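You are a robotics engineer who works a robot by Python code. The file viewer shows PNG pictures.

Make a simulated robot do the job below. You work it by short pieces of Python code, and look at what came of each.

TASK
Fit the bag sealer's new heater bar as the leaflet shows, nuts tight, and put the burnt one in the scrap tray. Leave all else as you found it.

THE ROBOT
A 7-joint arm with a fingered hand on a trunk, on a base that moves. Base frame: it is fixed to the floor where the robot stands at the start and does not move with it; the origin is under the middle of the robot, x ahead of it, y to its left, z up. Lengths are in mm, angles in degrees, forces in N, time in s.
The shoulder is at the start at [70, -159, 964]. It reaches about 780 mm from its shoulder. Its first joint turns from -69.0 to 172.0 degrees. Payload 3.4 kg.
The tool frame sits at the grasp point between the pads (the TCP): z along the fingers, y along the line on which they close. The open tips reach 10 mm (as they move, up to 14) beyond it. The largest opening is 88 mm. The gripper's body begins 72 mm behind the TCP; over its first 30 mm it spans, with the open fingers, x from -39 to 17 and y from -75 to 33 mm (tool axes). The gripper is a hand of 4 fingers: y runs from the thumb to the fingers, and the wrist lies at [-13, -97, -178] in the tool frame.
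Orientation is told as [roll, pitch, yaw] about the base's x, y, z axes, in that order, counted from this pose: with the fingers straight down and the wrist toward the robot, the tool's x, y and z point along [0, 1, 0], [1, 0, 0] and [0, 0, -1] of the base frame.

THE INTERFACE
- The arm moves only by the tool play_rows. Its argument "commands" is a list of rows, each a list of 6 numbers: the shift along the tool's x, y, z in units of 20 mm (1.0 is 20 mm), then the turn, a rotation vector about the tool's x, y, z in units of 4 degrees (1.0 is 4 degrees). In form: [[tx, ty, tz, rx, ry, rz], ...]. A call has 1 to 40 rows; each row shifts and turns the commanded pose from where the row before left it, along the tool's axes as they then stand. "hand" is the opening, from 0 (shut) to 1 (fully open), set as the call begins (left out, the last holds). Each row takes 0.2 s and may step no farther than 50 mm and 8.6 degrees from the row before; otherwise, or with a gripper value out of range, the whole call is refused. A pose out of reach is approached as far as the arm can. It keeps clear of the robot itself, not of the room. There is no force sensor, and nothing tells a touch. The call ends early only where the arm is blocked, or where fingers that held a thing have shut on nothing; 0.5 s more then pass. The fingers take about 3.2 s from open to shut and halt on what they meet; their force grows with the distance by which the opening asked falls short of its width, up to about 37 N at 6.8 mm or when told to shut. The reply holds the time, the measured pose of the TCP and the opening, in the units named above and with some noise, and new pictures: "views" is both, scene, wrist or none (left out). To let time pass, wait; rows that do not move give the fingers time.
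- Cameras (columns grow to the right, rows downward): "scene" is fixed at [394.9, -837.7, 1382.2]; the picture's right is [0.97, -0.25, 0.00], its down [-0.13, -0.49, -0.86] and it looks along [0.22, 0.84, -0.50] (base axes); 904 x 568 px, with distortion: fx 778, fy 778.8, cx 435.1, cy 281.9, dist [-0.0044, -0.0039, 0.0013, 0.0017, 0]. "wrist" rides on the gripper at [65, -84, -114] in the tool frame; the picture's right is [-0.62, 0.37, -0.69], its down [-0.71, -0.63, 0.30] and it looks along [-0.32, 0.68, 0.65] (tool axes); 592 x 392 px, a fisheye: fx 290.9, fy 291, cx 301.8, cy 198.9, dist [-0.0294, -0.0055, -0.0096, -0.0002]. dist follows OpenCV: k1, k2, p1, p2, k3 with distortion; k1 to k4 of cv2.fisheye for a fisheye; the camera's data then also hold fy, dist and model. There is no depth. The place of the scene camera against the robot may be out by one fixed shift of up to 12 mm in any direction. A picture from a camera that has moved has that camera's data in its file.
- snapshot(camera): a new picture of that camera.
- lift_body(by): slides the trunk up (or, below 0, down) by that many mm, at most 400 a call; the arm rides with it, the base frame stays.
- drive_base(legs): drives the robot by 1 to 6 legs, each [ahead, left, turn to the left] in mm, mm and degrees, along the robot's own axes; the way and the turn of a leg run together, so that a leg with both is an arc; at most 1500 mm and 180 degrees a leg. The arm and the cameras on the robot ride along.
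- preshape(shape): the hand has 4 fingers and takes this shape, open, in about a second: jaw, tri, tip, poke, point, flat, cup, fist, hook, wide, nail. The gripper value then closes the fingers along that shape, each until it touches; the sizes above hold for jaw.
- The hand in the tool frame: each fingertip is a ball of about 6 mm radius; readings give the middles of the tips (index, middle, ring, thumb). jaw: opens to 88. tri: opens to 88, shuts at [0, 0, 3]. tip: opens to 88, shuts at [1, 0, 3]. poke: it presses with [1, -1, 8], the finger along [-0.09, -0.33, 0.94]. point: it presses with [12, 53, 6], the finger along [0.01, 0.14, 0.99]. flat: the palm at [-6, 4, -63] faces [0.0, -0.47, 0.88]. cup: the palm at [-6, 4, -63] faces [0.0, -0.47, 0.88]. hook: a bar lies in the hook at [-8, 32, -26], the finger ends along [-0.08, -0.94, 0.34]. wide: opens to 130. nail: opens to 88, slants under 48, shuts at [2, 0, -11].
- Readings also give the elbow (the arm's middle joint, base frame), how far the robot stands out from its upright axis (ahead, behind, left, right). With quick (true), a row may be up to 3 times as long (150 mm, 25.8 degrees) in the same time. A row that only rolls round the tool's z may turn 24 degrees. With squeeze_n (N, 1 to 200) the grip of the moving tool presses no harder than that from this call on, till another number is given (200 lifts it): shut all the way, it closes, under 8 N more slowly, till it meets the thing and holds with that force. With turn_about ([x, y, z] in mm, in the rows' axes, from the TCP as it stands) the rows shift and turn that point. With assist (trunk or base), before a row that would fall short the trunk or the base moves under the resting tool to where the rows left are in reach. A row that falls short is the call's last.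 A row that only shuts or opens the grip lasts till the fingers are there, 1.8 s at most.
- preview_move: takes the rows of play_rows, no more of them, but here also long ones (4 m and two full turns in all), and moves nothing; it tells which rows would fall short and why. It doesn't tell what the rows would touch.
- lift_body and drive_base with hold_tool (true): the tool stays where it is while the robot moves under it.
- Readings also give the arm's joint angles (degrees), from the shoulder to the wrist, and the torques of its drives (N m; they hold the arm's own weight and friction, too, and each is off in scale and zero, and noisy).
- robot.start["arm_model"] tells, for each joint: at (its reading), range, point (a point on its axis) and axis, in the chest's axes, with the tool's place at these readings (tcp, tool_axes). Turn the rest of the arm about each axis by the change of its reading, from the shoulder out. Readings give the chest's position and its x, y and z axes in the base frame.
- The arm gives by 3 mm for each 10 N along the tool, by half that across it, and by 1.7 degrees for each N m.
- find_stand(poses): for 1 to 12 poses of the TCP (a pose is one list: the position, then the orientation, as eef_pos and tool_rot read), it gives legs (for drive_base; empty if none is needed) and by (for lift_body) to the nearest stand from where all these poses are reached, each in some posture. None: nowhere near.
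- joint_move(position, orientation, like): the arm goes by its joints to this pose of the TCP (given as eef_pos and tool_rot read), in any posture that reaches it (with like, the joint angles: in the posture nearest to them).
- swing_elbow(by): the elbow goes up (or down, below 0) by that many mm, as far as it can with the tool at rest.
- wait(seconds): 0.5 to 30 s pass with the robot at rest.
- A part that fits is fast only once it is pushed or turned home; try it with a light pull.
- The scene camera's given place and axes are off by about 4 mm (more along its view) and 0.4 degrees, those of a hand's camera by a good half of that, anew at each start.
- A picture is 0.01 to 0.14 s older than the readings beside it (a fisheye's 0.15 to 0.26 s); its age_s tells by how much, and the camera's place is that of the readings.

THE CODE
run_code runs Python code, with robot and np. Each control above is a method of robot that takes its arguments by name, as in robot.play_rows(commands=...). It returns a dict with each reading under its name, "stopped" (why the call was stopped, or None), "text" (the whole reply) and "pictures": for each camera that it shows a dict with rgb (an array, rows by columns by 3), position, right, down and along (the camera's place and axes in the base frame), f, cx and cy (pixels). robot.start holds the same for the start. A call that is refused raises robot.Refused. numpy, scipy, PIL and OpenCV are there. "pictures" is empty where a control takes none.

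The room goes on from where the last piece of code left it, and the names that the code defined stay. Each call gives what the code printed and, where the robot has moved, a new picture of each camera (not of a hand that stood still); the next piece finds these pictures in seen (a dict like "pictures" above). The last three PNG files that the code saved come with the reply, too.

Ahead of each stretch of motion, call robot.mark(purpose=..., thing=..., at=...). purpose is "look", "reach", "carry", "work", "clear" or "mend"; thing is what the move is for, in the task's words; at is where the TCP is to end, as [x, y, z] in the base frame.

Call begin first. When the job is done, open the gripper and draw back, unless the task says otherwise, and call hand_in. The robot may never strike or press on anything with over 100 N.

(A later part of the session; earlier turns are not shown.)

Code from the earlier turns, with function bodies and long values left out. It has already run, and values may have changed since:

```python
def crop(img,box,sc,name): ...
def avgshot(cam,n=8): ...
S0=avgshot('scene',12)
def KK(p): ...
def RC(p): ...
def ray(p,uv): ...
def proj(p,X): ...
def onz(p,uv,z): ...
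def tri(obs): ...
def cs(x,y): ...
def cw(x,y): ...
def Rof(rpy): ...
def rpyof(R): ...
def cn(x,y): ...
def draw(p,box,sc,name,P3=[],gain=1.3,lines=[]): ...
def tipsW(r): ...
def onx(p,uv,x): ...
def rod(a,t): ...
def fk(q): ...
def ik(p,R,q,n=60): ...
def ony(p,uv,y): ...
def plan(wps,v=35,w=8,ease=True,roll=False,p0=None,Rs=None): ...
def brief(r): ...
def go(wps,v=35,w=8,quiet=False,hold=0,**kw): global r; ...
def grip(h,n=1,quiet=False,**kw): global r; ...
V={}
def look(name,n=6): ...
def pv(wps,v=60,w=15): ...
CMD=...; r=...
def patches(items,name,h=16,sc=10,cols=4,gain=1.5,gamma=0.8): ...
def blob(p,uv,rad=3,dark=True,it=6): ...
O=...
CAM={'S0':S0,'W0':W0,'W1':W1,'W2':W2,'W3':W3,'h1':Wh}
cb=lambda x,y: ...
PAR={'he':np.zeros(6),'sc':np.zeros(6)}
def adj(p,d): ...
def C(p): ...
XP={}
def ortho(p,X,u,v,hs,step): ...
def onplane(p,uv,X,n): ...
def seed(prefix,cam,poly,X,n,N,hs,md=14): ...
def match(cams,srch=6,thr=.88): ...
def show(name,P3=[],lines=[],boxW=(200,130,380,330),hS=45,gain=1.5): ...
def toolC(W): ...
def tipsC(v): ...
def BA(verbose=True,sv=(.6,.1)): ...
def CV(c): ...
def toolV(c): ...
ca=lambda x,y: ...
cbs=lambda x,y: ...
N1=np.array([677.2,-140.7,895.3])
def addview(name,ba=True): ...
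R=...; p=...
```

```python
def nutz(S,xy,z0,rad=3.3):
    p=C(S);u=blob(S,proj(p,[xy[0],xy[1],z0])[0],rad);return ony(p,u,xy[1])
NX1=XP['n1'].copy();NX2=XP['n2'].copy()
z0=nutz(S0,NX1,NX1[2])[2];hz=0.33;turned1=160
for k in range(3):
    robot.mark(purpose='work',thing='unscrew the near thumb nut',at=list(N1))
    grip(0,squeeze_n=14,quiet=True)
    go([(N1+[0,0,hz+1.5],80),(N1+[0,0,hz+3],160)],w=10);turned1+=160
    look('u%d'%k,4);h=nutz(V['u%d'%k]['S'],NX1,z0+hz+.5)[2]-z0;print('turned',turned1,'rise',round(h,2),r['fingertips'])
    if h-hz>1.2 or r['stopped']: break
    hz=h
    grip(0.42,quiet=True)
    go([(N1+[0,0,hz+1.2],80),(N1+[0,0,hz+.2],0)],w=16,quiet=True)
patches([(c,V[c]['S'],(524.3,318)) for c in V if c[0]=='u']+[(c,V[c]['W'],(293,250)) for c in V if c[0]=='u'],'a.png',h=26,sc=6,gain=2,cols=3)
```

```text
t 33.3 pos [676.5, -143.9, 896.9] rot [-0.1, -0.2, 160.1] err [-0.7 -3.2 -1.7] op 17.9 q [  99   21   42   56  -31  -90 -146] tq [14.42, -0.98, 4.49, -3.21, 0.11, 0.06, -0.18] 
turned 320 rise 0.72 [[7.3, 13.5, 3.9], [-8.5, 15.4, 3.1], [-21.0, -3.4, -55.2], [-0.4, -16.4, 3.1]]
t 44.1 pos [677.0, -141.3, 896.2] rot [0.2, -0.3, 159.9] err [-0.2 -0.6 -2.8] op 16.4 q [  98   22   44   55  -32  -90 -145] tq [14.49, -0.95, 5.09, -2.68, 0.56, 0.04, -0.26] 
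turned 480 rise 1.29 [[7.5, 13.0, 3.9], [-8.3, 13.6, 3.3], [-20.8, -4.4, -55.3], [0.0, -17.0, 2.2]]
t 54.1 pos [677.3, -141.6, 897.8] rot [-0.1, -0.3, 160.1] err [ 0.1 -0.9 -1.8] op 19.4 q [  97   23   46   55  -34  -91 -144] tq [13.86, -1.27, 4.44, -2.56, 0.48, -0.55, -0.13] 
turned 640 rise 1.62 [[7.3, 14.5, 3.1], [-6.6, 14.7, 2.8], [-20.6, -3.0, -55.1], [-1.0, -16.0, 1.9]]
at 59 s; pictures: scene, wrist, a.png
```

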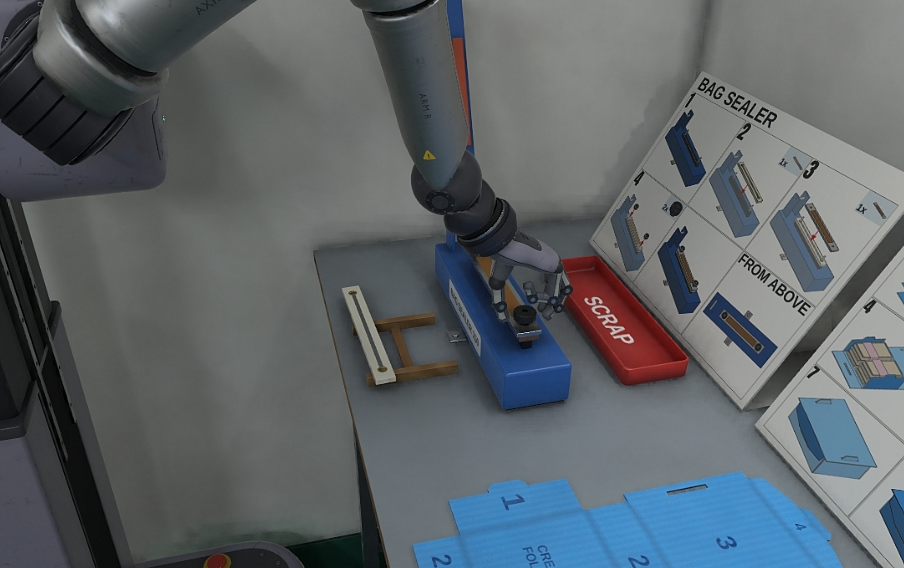

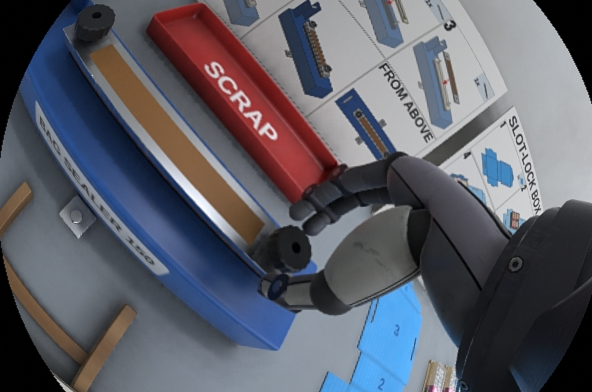

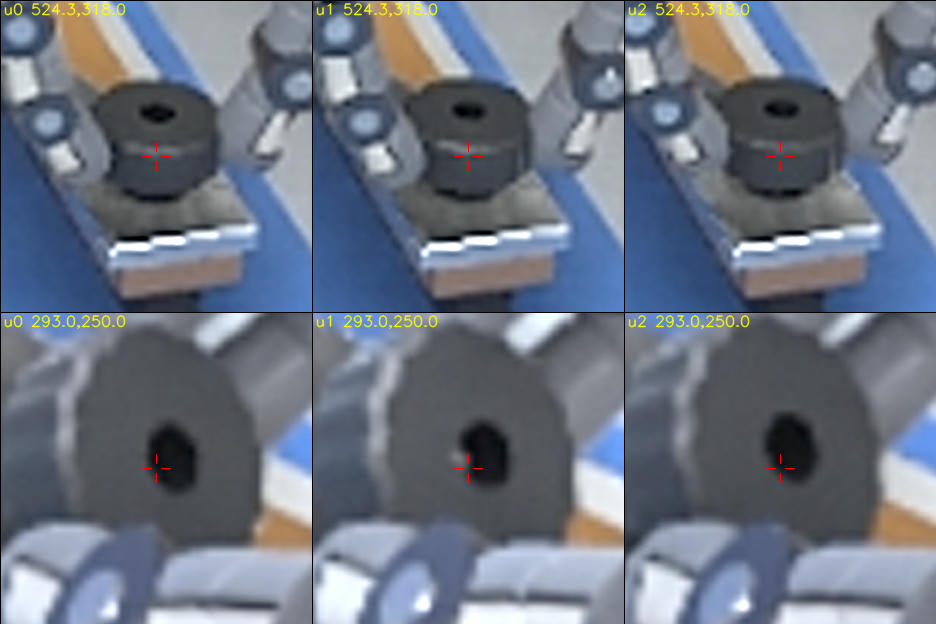

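```python
t=pv([(N1,80),(N1,165),(N1,80),(N1,-25),(N1,80),(N1,165)],w=20);print(t)
ya,yb=(-25,165) if 'every row' in t[1] else (0,160)
def yawC(): return rpyof(CMD['R'])[2]
free=False
for k in range(3,7):
    robot.mark(purpose='work',thing='unscrew the near thumb nut',at=list(N1))
    grip(0,squeeze_n=14,quiet=True);y0=yawC()
    go([(N1+[0,0,hz+1.2],80),(N1+[0,0,hz+3.5],yb)],w=12);turned1+=yb-y0
    look('u%d'%k,4);h=nutz(V['u%d'%k]['S'],NX1,z0+hz+1)[2]-z0;print('turned',turned1,'rise',round(h,2),r['fingertips'])
    if h-hz>1.1 or r['stopped']: free=True;break
    hz=h
    grip(0.42,quiet=True)
    go([(N1+[0,0,hz+1.2],80),(N1+[0,0,hz+.2],ya)],w=16)
    if r['stopped']: break
cs_=[c for c in V if c[0]=='u'][-4:]
patches([(c,V[c]['S'],(524.3,318)) for c in cs_]+[(c,V[c]['W'],(293,250)) for c in cs_],'a.png',h=26,sc=6,gain=2,cols=4)
```

```text
(31, 'every row is in reach')
t 64.7 pos [676.7, -143.3, 897.7] rot [0.3, -0.3, 164.6] err [-0.5 -2.6 -2.7] op 16.7 q [  97   22   46   55  -37  -93 -147] tq [14.31, -2.11, 5.58, -3.08, 0.65, 0.05, -0.27] 
turned 805.0 rise 2.18 [[7.0, 14.7, 3.5], [-8.0, 14.6, 3.1], [-21.1, -4.5, -54.7], [-0.2, -16.4, 2.0]]
t 69.2 pos [678.0, -140.1, 898.8] rot [0.2, -0.1, -25.0] err [0.8 0.6 1.1] op 36.8 q [131  -4   5 116  48  26 -20] tq [9.77, 0.19, 0.54, -2.55, -0.01, 0.41, -0.14] 
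t 75.1 pos [677.4, -143.8, 899.9] rot [0.1, -0.1, 164.8] err [ 0.2 -3.1 -1.1] op 16.1 q [  96   23   50   55  -39  -94 -146] tq [15.13, -1.04, 5.16, -2.53, 0.4, -0.15, -0.18] 
turned 995.0 rise 2.63 [[8.0, 14.6, 4.0], [-6.6, 16.3, 4.8], [-20.4, -4.5, -54.8], [-1.9, -15.9, 2.0]]
t 79.7 pos [676.6, -142.6, 898.2] rot [0.1, -0.2, -25.1] err [-0.6 -1.9  0.1] op 36.4 q [132  -8   2 116  44  23 -13] tq [9.5, 0.42, 0.11, -2.52, 0.01, 0.45, -0.16] 
t 85.4 pos [677.2, -142.6, 900.2] rot [-0.1, -0.4, 164.9] err [ 0.  -1.9 -1.2] op 16.8 q [  95   23   52   55  -41  -95 -146] tq [15.18, -1.03, 5.11, -2.7, 0.43, -0.56, -0.15] 
turned 1185.0 rise 3.26 [[7.6, 13.9, 4.1], [-8.2, 14.9, 3.3], [-20.7, -3.2, -54.9], [0.6, -15.9, 2.1]]
t 89.9 pos [678.2, -140.9, 899.7] rot [0.0, 0.0, -25.3] err [ 1.  -0.2  0.9] op 36.5 q [132 -13  -1 116  38  19  -3] tq [8.65, 1.08, -0.74, -2.35, -0.03, 0.46, -0.1] 
t 95.7 pos [677.7, -143.3, 899.4] rot [0.1, -0.3, 164.8] err [ 0.5 -2.6 -2.7] op 17.5 q [  94   24   54   55  -43  -95 -145] tq [14.95, -1.3, 5.74, -2.02, 0.47, -0.22, -0.1] 
turned 1375.0 rise 3.72 [[8.7, 13.4, 2.9], [-6.4, 16.1, 3.7], [-20.7, -4.0, -55.1], [0.4, -15.7, 2.0]]
t 100.4 pos [677.7, -141.1, 901.0] rot [-0.1, -0.1, -25.1] err [ 0.5 -0.4  1.8] op 37.3 q [132 -16  -2 116  35  18   2] tq [9.54, 1.01, -0.75, -2.33, 0.06, 0.49, -0.15]
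at 100 s; pictures: scene, wrist, a.png
```

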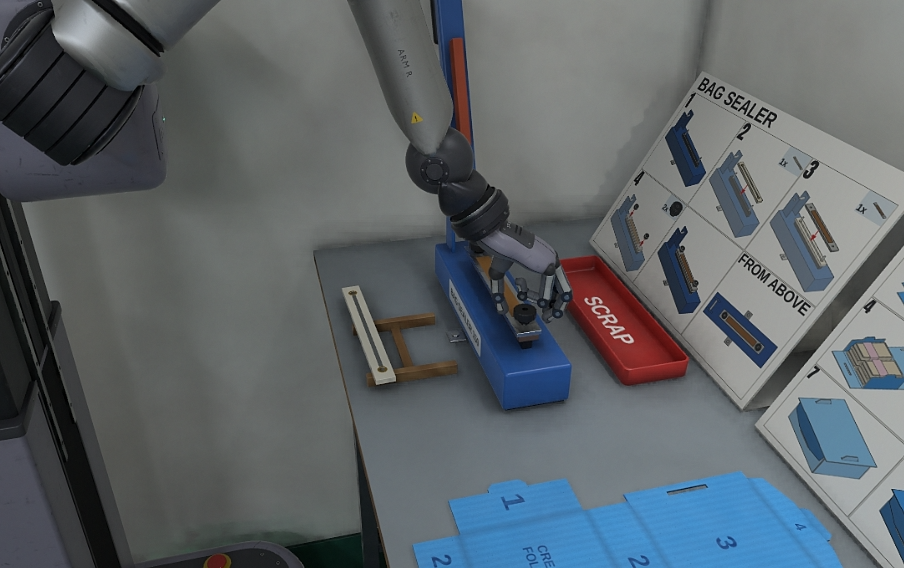

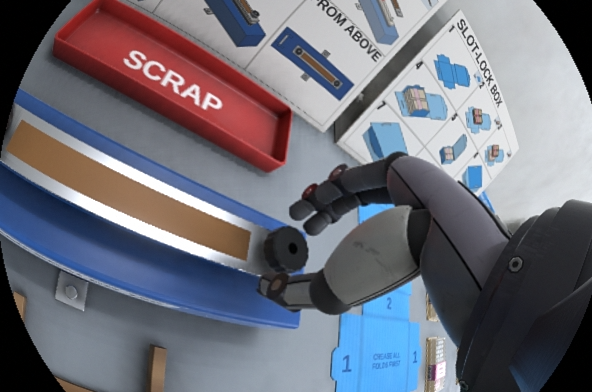

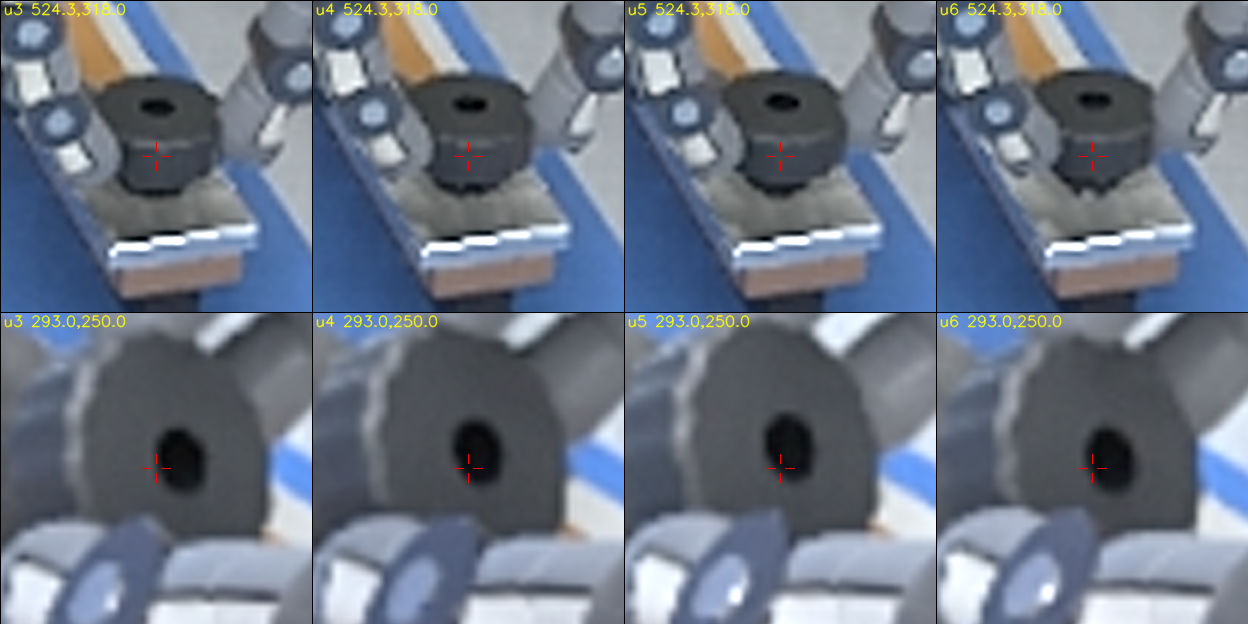

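```python
ya,yb=-15,165
def unscrew(N,NX,zz,hz,turned,n,tag,thing,ya,yb,sq=14):
    free=False
    for k in range(n):
        robot.mark(purpose='work',thing=thing,at=list(N+[0,0,hz]))
        grip(0,squeeze_n=sq,quiet=True);y0=yawC()
        go([(N+[0,0,hz+1.2],80),(N+[0,0,hz+3.5],yb)],w=12);turned+=yb-y0
        nm=tag+str(int(turned));look(nm,4);h=nutz(V[nm]['S'],NX,zz+hz+1)[2]-zz;print('turned',turned,'rise',round(h,2),r['fingertips'])
        if h-hz>1.1 or h-hz<0.2 or r['stopped']: free=True;break
        hz=h
        grip(0.42,quiet=True)
        go([(N+[0,0,hz+1.2],80),(N+[0,0,hz-.3],ya)],w=16)
        if r['stopped']: break
    cs_=[c for c in V if c.startswith(tag)][-4:]
    u=proj(C(S0),NX-[0,0,5])[0]
    patches([(c,V[c]['S'],u) for c in cs_]+[(c,V[c]['W'],(293,250)) for c in cs_],'a.png',h=26,sc=6,gain=2,cols=len(cs_))
    return hz,turned,free
hz,turned1,free=unscrew(N1,NX1,z0,hz,turned1,4,'ua','unscrew the near thumb nut',ya,yb)
```

```text
t 106.2 pos [677.8, -140.6, 903.1] rot [-0.3, -0.2, 164.9] err [0.6 0.1 0.6] op 16.9 q [  94   25   56   56  -44  -96 -144] tq [12.36, -0.9, 4.25, -1.78, 0.17, -0.25, -0.16] 
turned 1565.0 rise 7.36 [[7.5, 14.3, 2.0], [-7.2, 15.1, 3.1], [-20.8, -3.5, -54.9], [0.5, -15.7, 2.2]]
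at 106 s; pictures: scene, wrist, a.png
```

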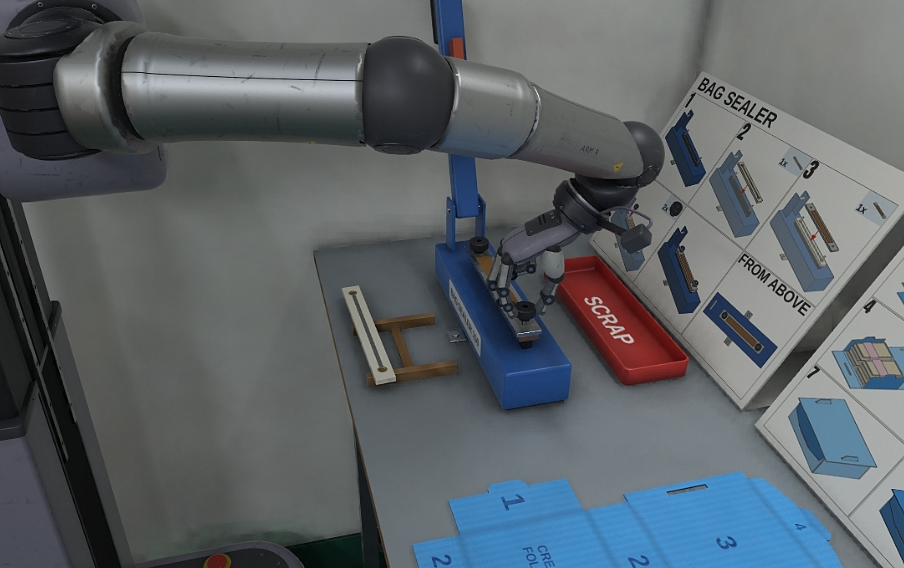

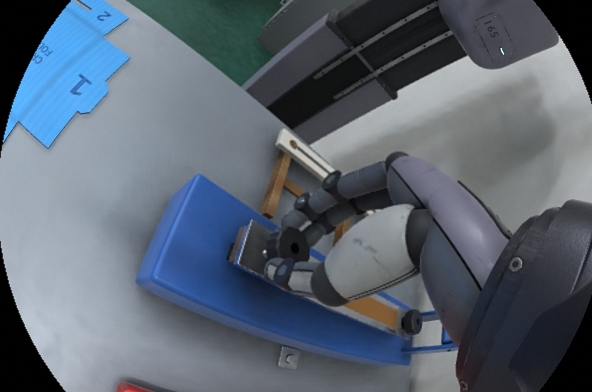

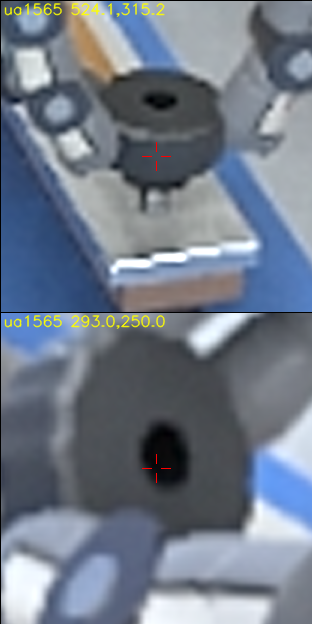

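```python
K=np.array([XP[n] for n in XP if n[0]=='K']);print(K[:,2].round(1),np.median(K[:,2]),[XP[n][2].round(1) for n in XP if n[0]=='T'])
P1=np.array([585,-245,812.])
wps=[(N1+[0,0,28],165),((640,-215,915),125),(P1+[0,0,50],85),(P1+[0,0,10],80)]
print(pv(wps))
robot.mark(purpose='carry',thing='near thumb nut, to the table',at=list(P1))
go(wps,v=[8,25,25,12],w=8);print(r['fingertips'])
addview('p1');res=BA(False)
show('p1',[[585,-245,800]])
patches([('stud',V['p1']['S'],(524,318)),('nut',V['p1']['W'],(293,250))],'c.png',h=26,sc=10,gain=1.6,cols=2)
```

```text
[803.7 803.5 803.8 799.3 801.2 802.4 801.9 801.1 800.1 802.  801.9 803.1 803.  802.4 802.6 803.3 803.6 796.9] 802.4148293734529 [np.float64(804.9), np.float64(805.0), np.float64(805.1), np.float64(804.9), np.float64(805.0)]
(8, 'every row is in reach')
t 110.1 pos [584.8, -245.9, 822.5] rot [-0.3, -0.2, 80.1] err [-0.2 -0.9  0.5] op 16.5 q [ 97  72  45  96 -42 -41 -92] tq [5.96, -1.56, 5.35, -0.1, 0.29, 0.16, -0.14] 
[[7.6, 14.4, 4.3], [-7.2, 15.1, 3.1], [-20.8, -3.5, -54.9], [0.5, -15.7, 2.2]]
at 110 s; pictures: scene, wrist, a.png, b.png, c.png
```

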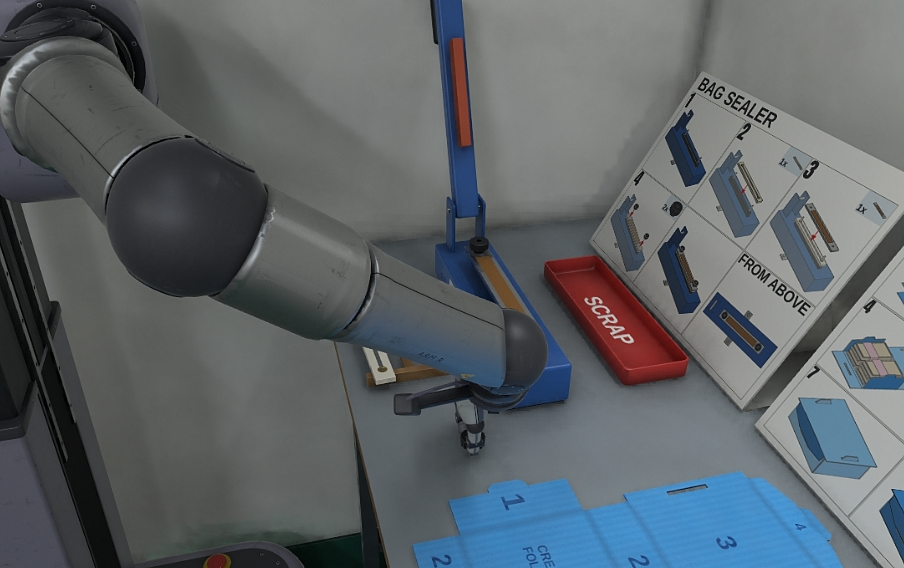

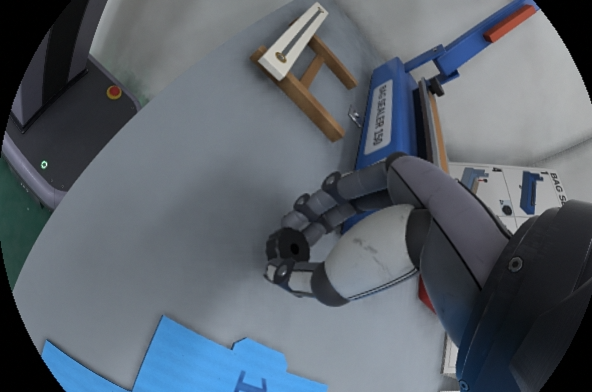

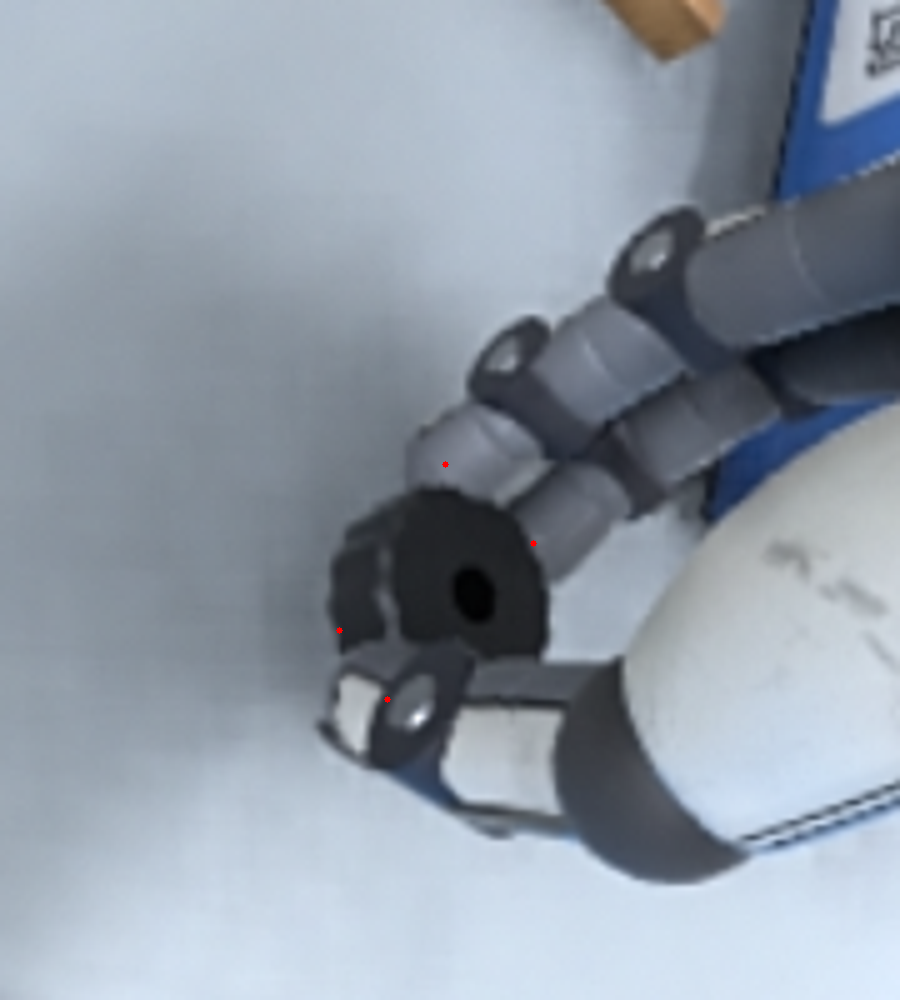

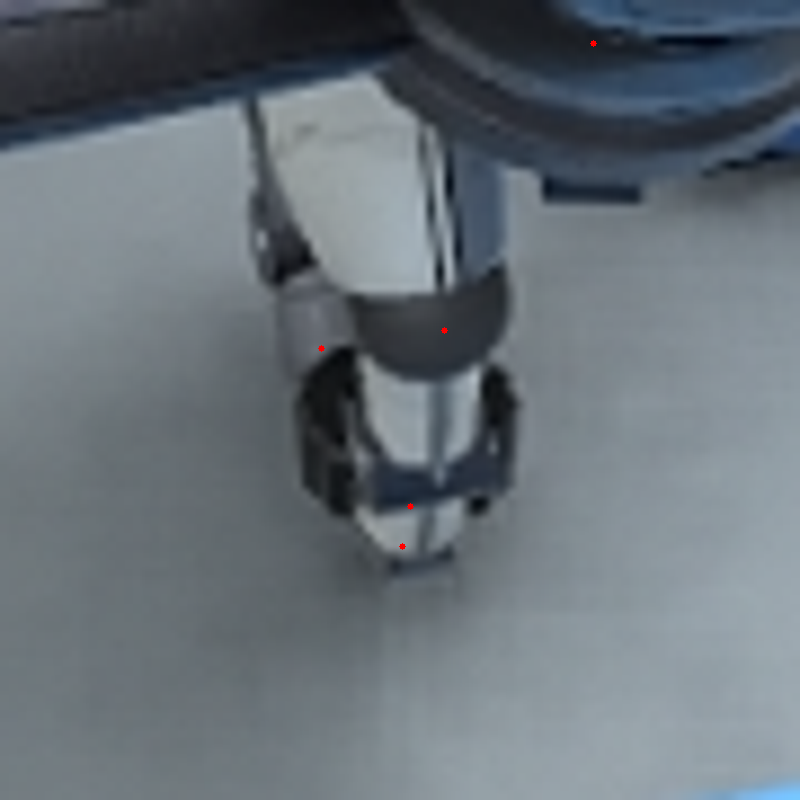

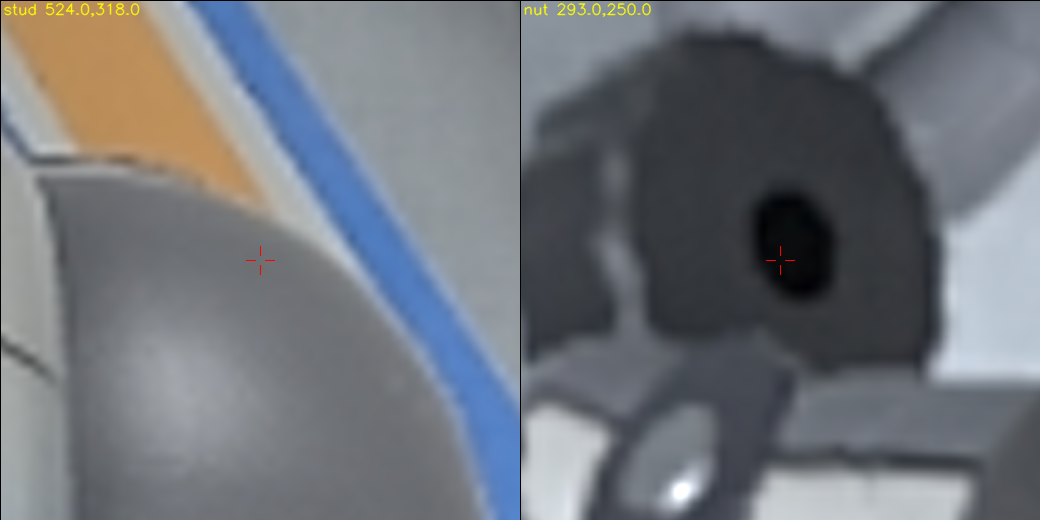

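```python
P1=np.array([585,-245,813.8])
robot.mark(purpose='carry',thing='near thumb nut, to the table',at=list(P1))
go([(P1,80)],v=3);look('p1b',4)
robot.mark(purpose='clear',thing='near thumb nut',at=list(P1))
grip(0.46);look('p1c',4)
patches([(c,V[c]['W'],(293,250)) for c in ['p1','p1b','p1c']]+[(c,V[c]['S'],(473,448)) for c in ['p1','p1b','p1c']],'a.png',h=32,sc=6,gain=1.6,cols=3)
N2=np.array([677.7,38.8,895.6])
wps=[(P1+[0,0,40],75),((615,-170,930),50),((670,10,940),10),(N2+[0,0,25],5)]
print(pv(wps))
print(pv(wps+[(N2,5),(N2,80),(N2,165),(N2,80),(N2,5)],v=100,w=25))
```

```text
t 110.9 pos [584.3, -245.7, 815.1] rot [-0.2, -0.2, 80.2] err [-0.7 -0.7  1.3] op 16.5 q [ 96  71  46  95 -41 -40 -94] tq [5.61, -1.21, 4.97, -0.32, 0.24, 0.17, -0.17] 
t 112.5 pos [585.9, -245.8, 816.3] rot [-0.3, -0.2, 80.1] err [ 0.9 -0.8  2.5] op 40.0 q [ 95  71  46  95 -41 -40 -94] tq [6.57, -0.66, 5.15, 0.04, 0.23, 0.08, -0.12] 
   tips [[7.6, 27.5, 3.4], [-7.5, 26.0, 4.0], [-21.5, -5.4, -47.1], [0.6, -28.0, 3.6]]
(8, 'every row is in reach')
(21, 'every row is in reach')
at 113 s; pictures: scene, wrist, a.png
```

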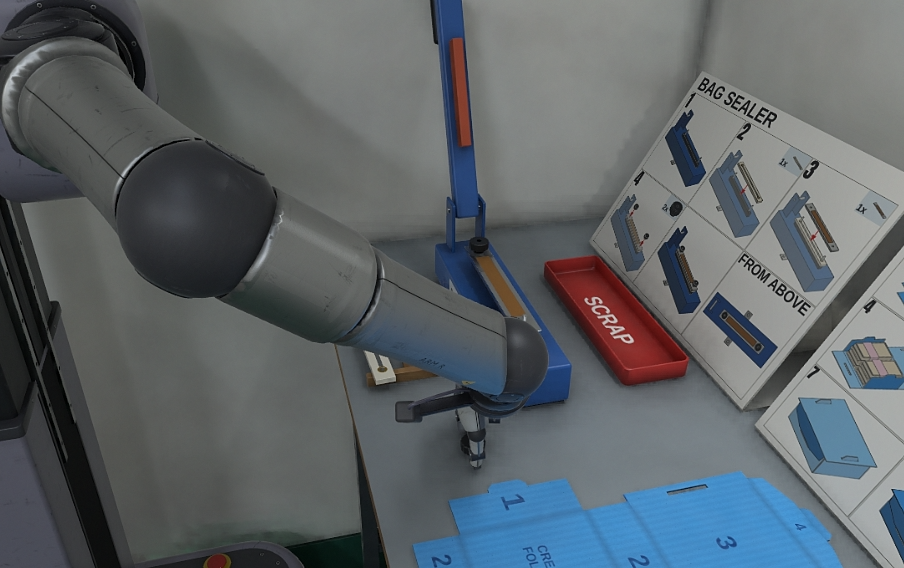

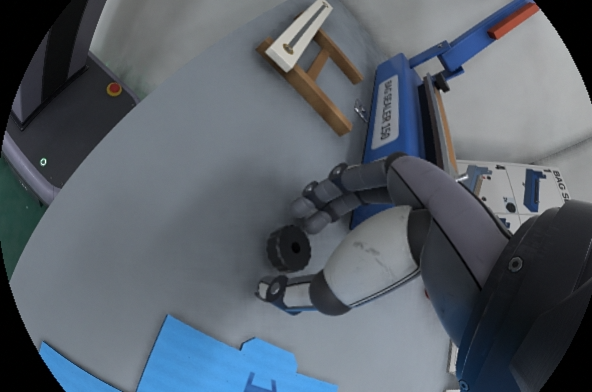

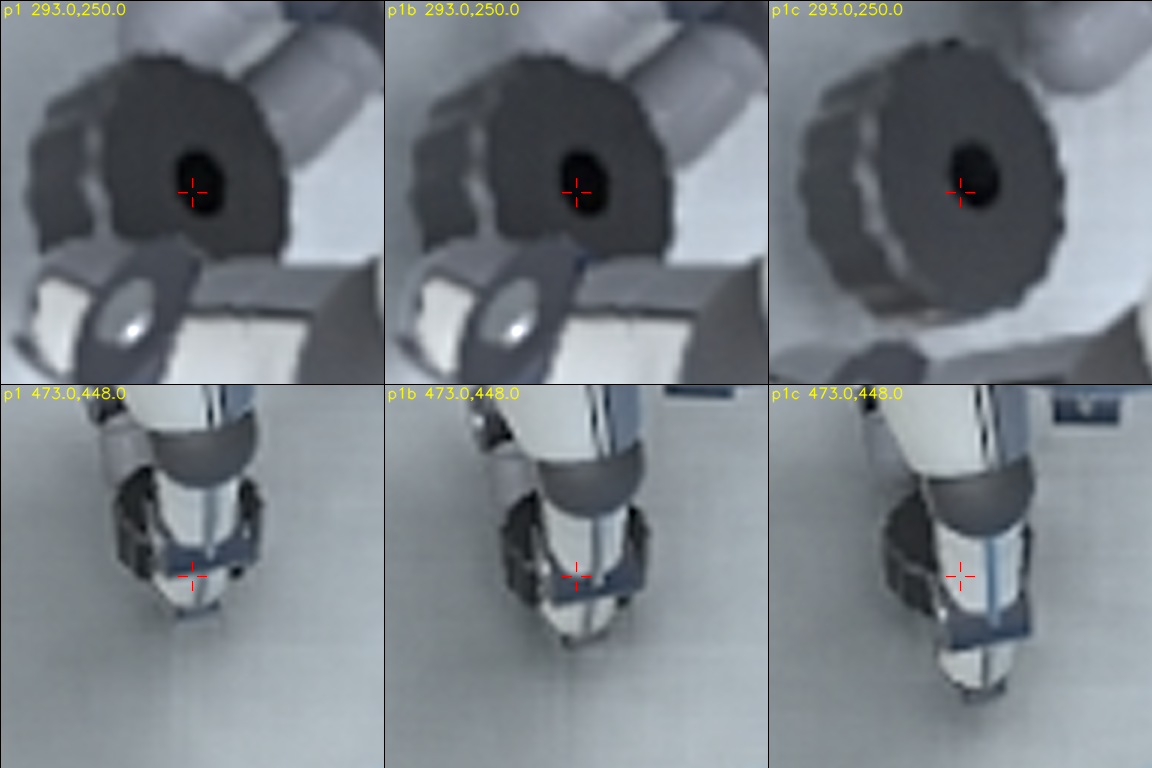

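```python
robot.mark(purpose='reach',thing='far thumb nut',at=list(N2))
go(wps,v=[20,35,35,12],w=8,hand=0.42)
addview('h2');res=BA(False)
cS=C(S0)
print('cheek foot',[onz(cS,cs(*u),853.7) for u in [(528,250),(540,248),(508,225)]])
draw(cS,(425,180,505,270),10,'a.png',gain=1.7)
draw(C(V['h2']['W']),(0,0,340,392),3,'b.png',gain=1.3)
draw(C(V['t1']['W']),(270,0,420,120),7,'c.png',gain=1.5)
```

```text
t 116.2 pos [676.7, 38.7, 920.9] rot [0.0, 0.1, 5.0] err [-1.  -0.1  0.3] op 35.7 q [ 102   24   61  109 -129  -61   97] tq [9.64, -0.13, 6.16, -0.99, -0.31, 0.2, -0.16] 
cheek foot [array([655.79,  93.79, 853.7 ]), array([660.28,  94.15, 853.7 ]), array([653.85, 113.64, 853.7 ])]
at 116 s; pictures: scene, wrist, a.png, b.png, c.png
```

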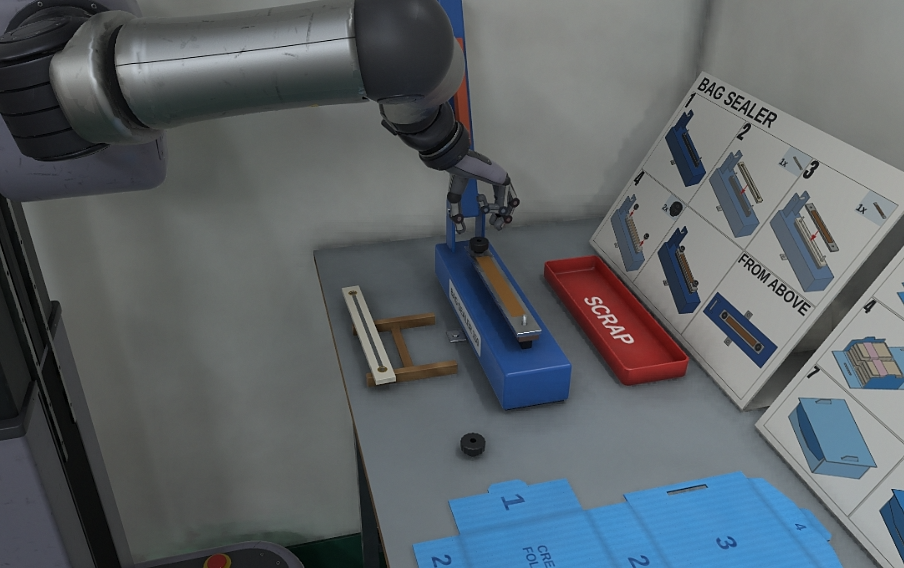

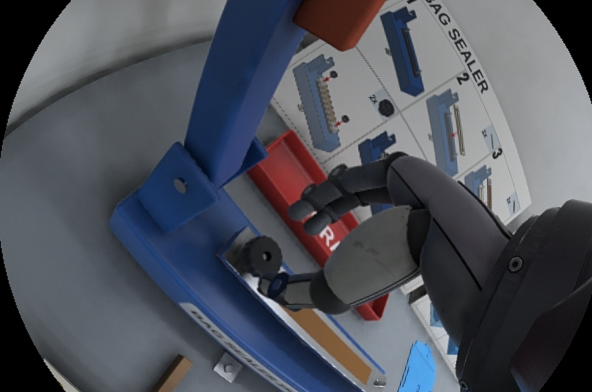

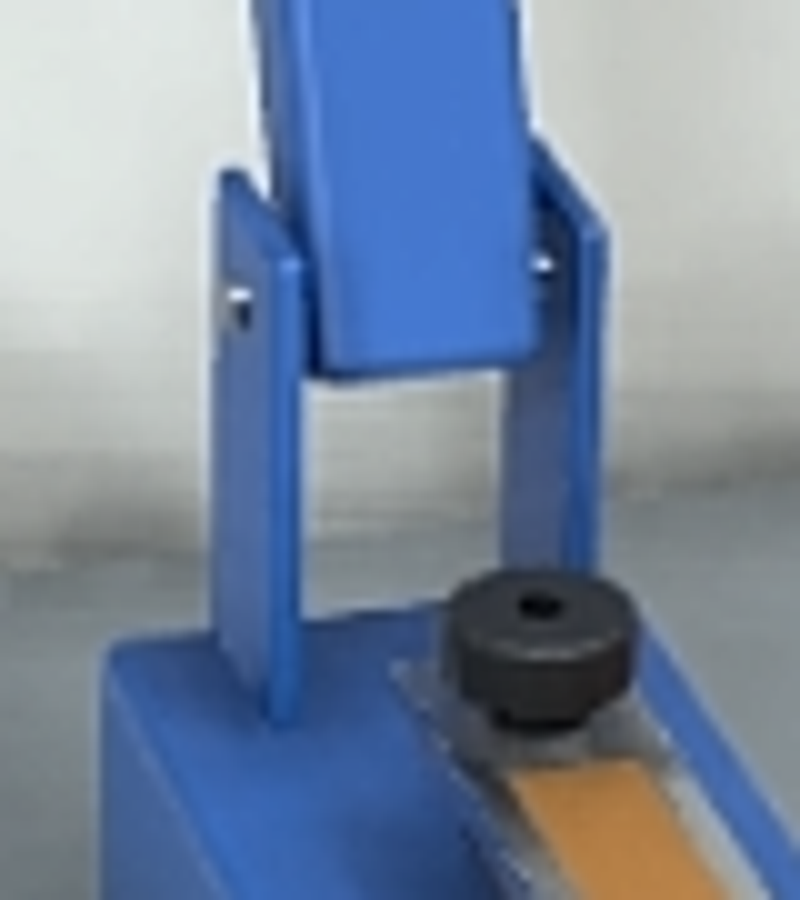

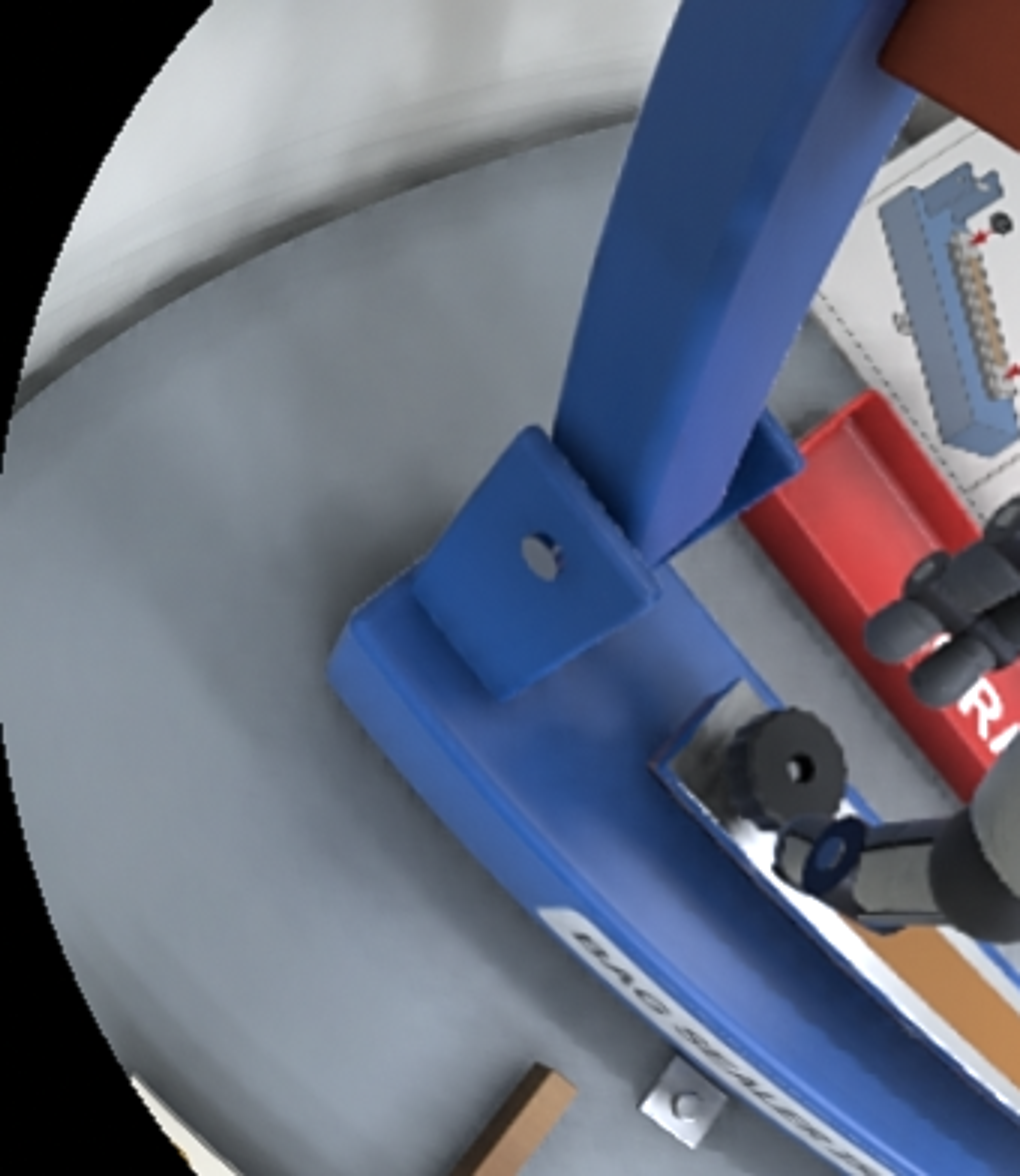

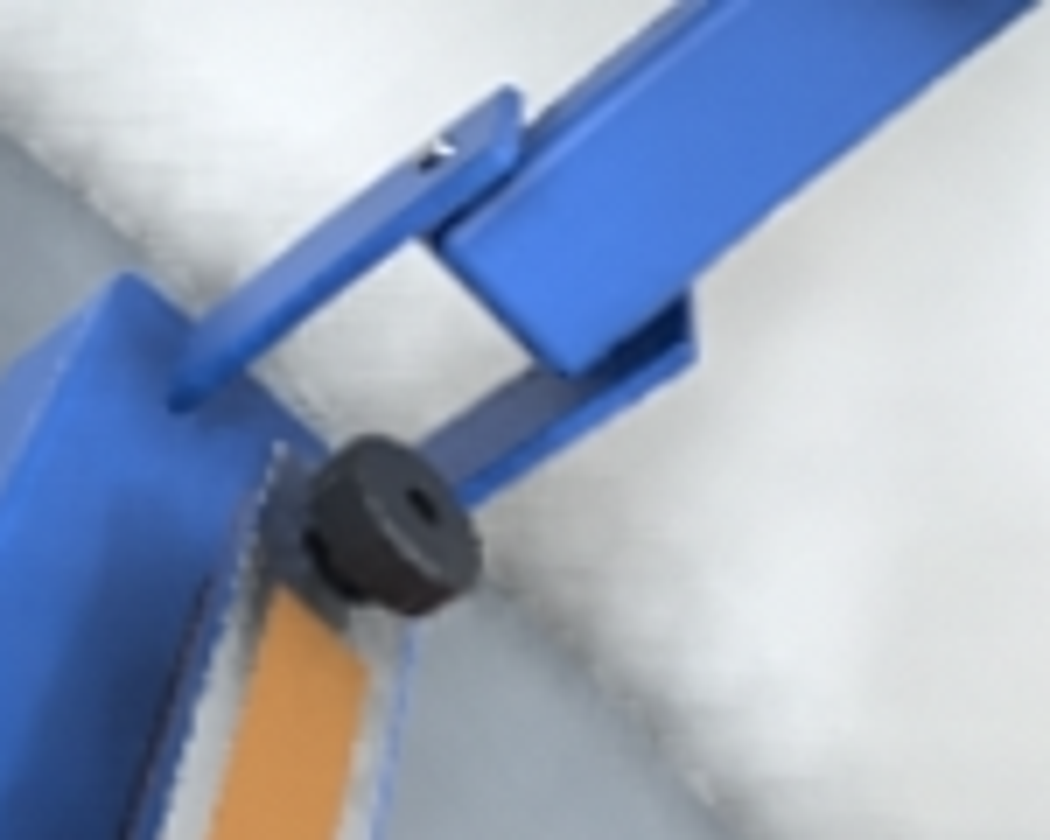

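```python
A_=lambda x,y:np.array([425+x/10-.5,180+y/10-.5]);B_=lambda x,y:np.array([x/3-.5,y/3-.5]);C_=lambda x,y:np.array([270+x/7-.5,y/7-.5])
O[('n2','h2')]=B_(800,768);O[('n2','t1')]=C_(424,506);O[('tape1','t1')]=C_(277,580);O[('tape2','t1')]=C_(371,665)
O[('n2','g2')]=blob(CAM['g2'],(97,13),3.5);O[('n2','g1')]=blob(CAM['g1'],(90,16),3.5)
res=BA(False);print(XP['n1'],XP['n2'],{k:round(v,2) for k,v in res.items() if k[0] in('n1','n2')})
for nm,a,b,c in [('cheekL top',(277,262),(657,597),(511,150)),('cheekR top',(606,230),(803,466),(696,355)),('cheekfoot',(272,728),(500,700),(172,408))]:
    print(nm,tri([(cS,A_(*a)),(CV('h2'),B_(*b)),(CV('t1'),C_(*c))]))
print('arm edge',[onx(CV('h2'),B_(*u),662.5) for u in [(640,540),(720,310),(830,60)]],'pad',onx(CV('h2'),(345,50),670))
v=V['h2'];p,R=toolV('h2')
draw(C(v['S']),(440,160,530,250),10,'a.png',[p+R@[-7,y,z] for y in (40,45,50,55) for z in (-20,-30,-40)],gain=1.7)
v=V['t4'];p,R=toolV('t4')
draw(C(v['S']),(490,250,580,340),10,'b.png',[p+R@[-7,y,z] for y in (40,45,50,55) for z in (-20,-30,-40)],gain=1.7)
v=V['t3'];p,R=toolV('t3')
draw(C(v['S']),(470,250,560,340),10,'c.png',[p+R@[7,y,z] for y in (40,45,50,55) for z in (-20,-30,-40)],gain=1.7)
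```

```text
[ 676.42 -140.65  897.28] [677.96  39.05 896.85] {('n1', 'S0'): np.float64(0.03), ('n2', 'S0'): np.float64(0.4), ('n1', 'h1'): np.float64(0.19), ('n2', 'h1'): np.float64(0.63), ('n1', 'W3'): np.float64(0.21), ('n1', 'W2'): np.float64(0.24), ('n1', 'W1'): np.float64(0.3), ('n1', 'g1'): np.float64(0.79), ('n2', 'g1'): np.float64(0.94), ('n2', 'g2'): np.float64(0.35), ('n2', 't1'): np.float64(0.18), ('n2', 'h2'): np.float64(0.15)}
cheekL top (array([655.7 ,  88.19, 928.39]), [1.23, 0.55, 0.74])
cheekR top (array([700.71,  87.86, 927.58]), [0.37, 0.15, 0.28])
cheekfoot (array([655.28,  88.3 , 855.95]), [0.74, 0.35, 1.02])
arm edge [array([662.5 ,  96.35, 925.57]), array([662.5 , 113.59, 967.43]), array([662.5 , 126.5 , 999.57])] pad [ 670.    106.37 1008.55]
at 116 s; pictures: a.png, b.png, c.png
```

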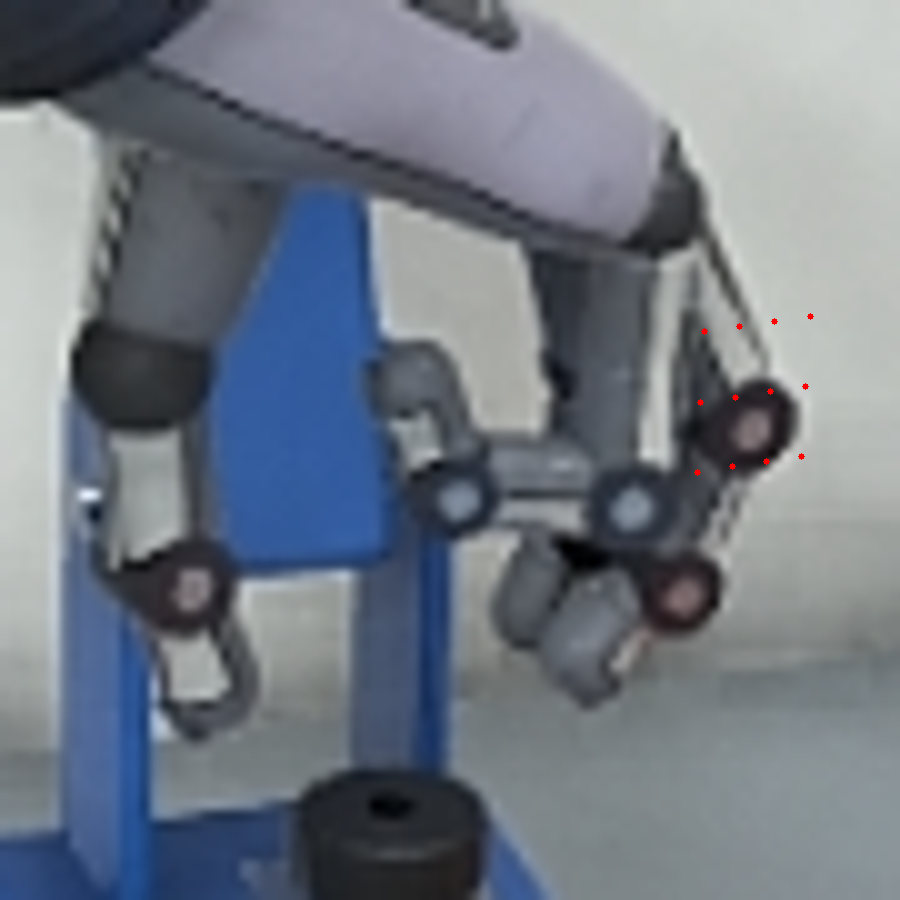

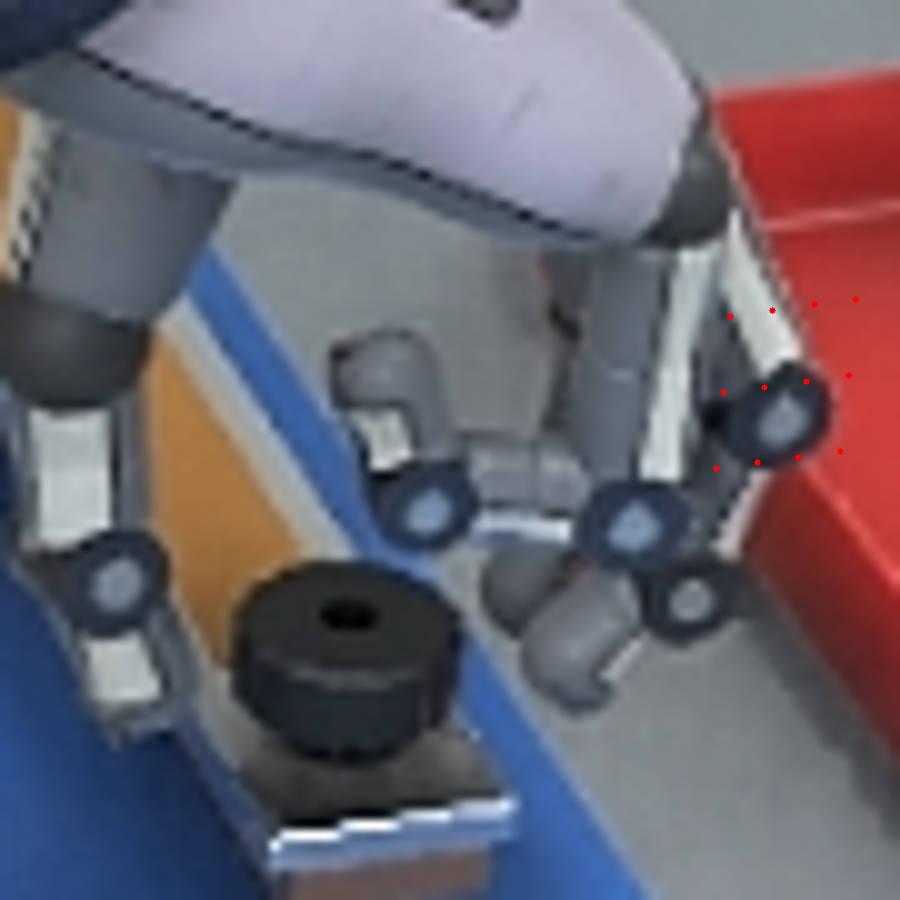

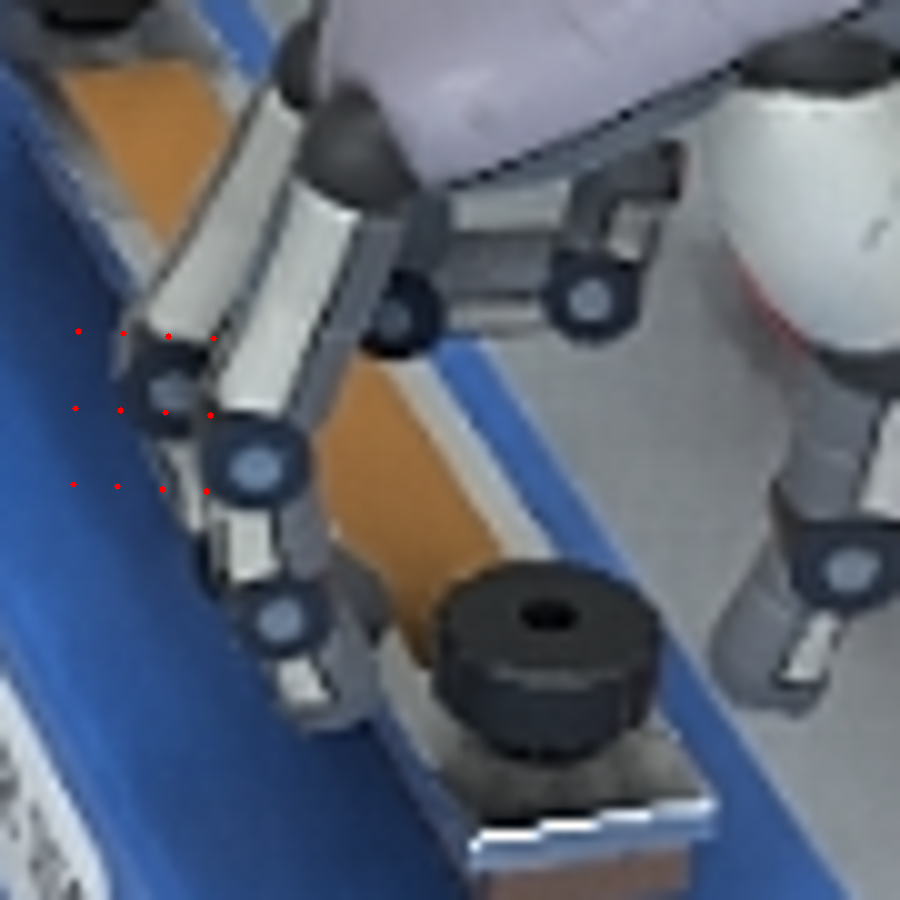

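```python
NX2=XP['n2'].copy();N2=np.array([678.2,39.1,895.0])
robot.mark(purpose='reach',thing='far thumb nut',at=list(N2))
r=robot.preshape(shape='tip');print(r['fingertips'])
def at(N,yaw,off=(0,0),dz=0): return (np.array(N)-Rof([0,0,yaw])@[off[0],off[1],0]+[0,0,dz],yaw)
go([at(N2,5,(1,0),8),at(N2,5,(1,0))],v=[3.5,3],hand=0.42,hold=1);print(r['fingertips'])
addview('g3');res=BA(False);p,R=toolV('g3');print(p,'nut in tool',R.T@(XP['n2']-p))
show('g3',[p+R@[2,y,z] for y in (40,45,50) for z in (-20,-30,-40)])
print(pv([(N2,80),(N2,165),(N2,80),(N2,5)],w=12))
```

```text
[[1.5, 47.8, 1.6], [-7.5, -1.4, -36.8], [-20.3, -5.8, -46.8], [0.2, -48.8, 1.2]]
t 119.4 pos [680.6, 37.6, 895.9] rot [0.0, 0.1, 5.0] err [ 2.3 -0.5  0.9] op 37.1 q [  98   23   60  107 -132  -60   98] tq [9.73, -0.43, 5.49, -0.74, -0.45, 0.17, -0.06] 
[[0.2, 24.2, 2.7], [-7.2, -4.1, -38.9], [-20.3, -5.8, -46.8], [-0.3, -26.1, 1.4]]
[678.95  37.99 896.59] nut in tool [ 1.2  -0.67 -0.19]
(30, 'every row is in reach')
at 119 s; pictures: scene, wrist, a.png, b.png
```

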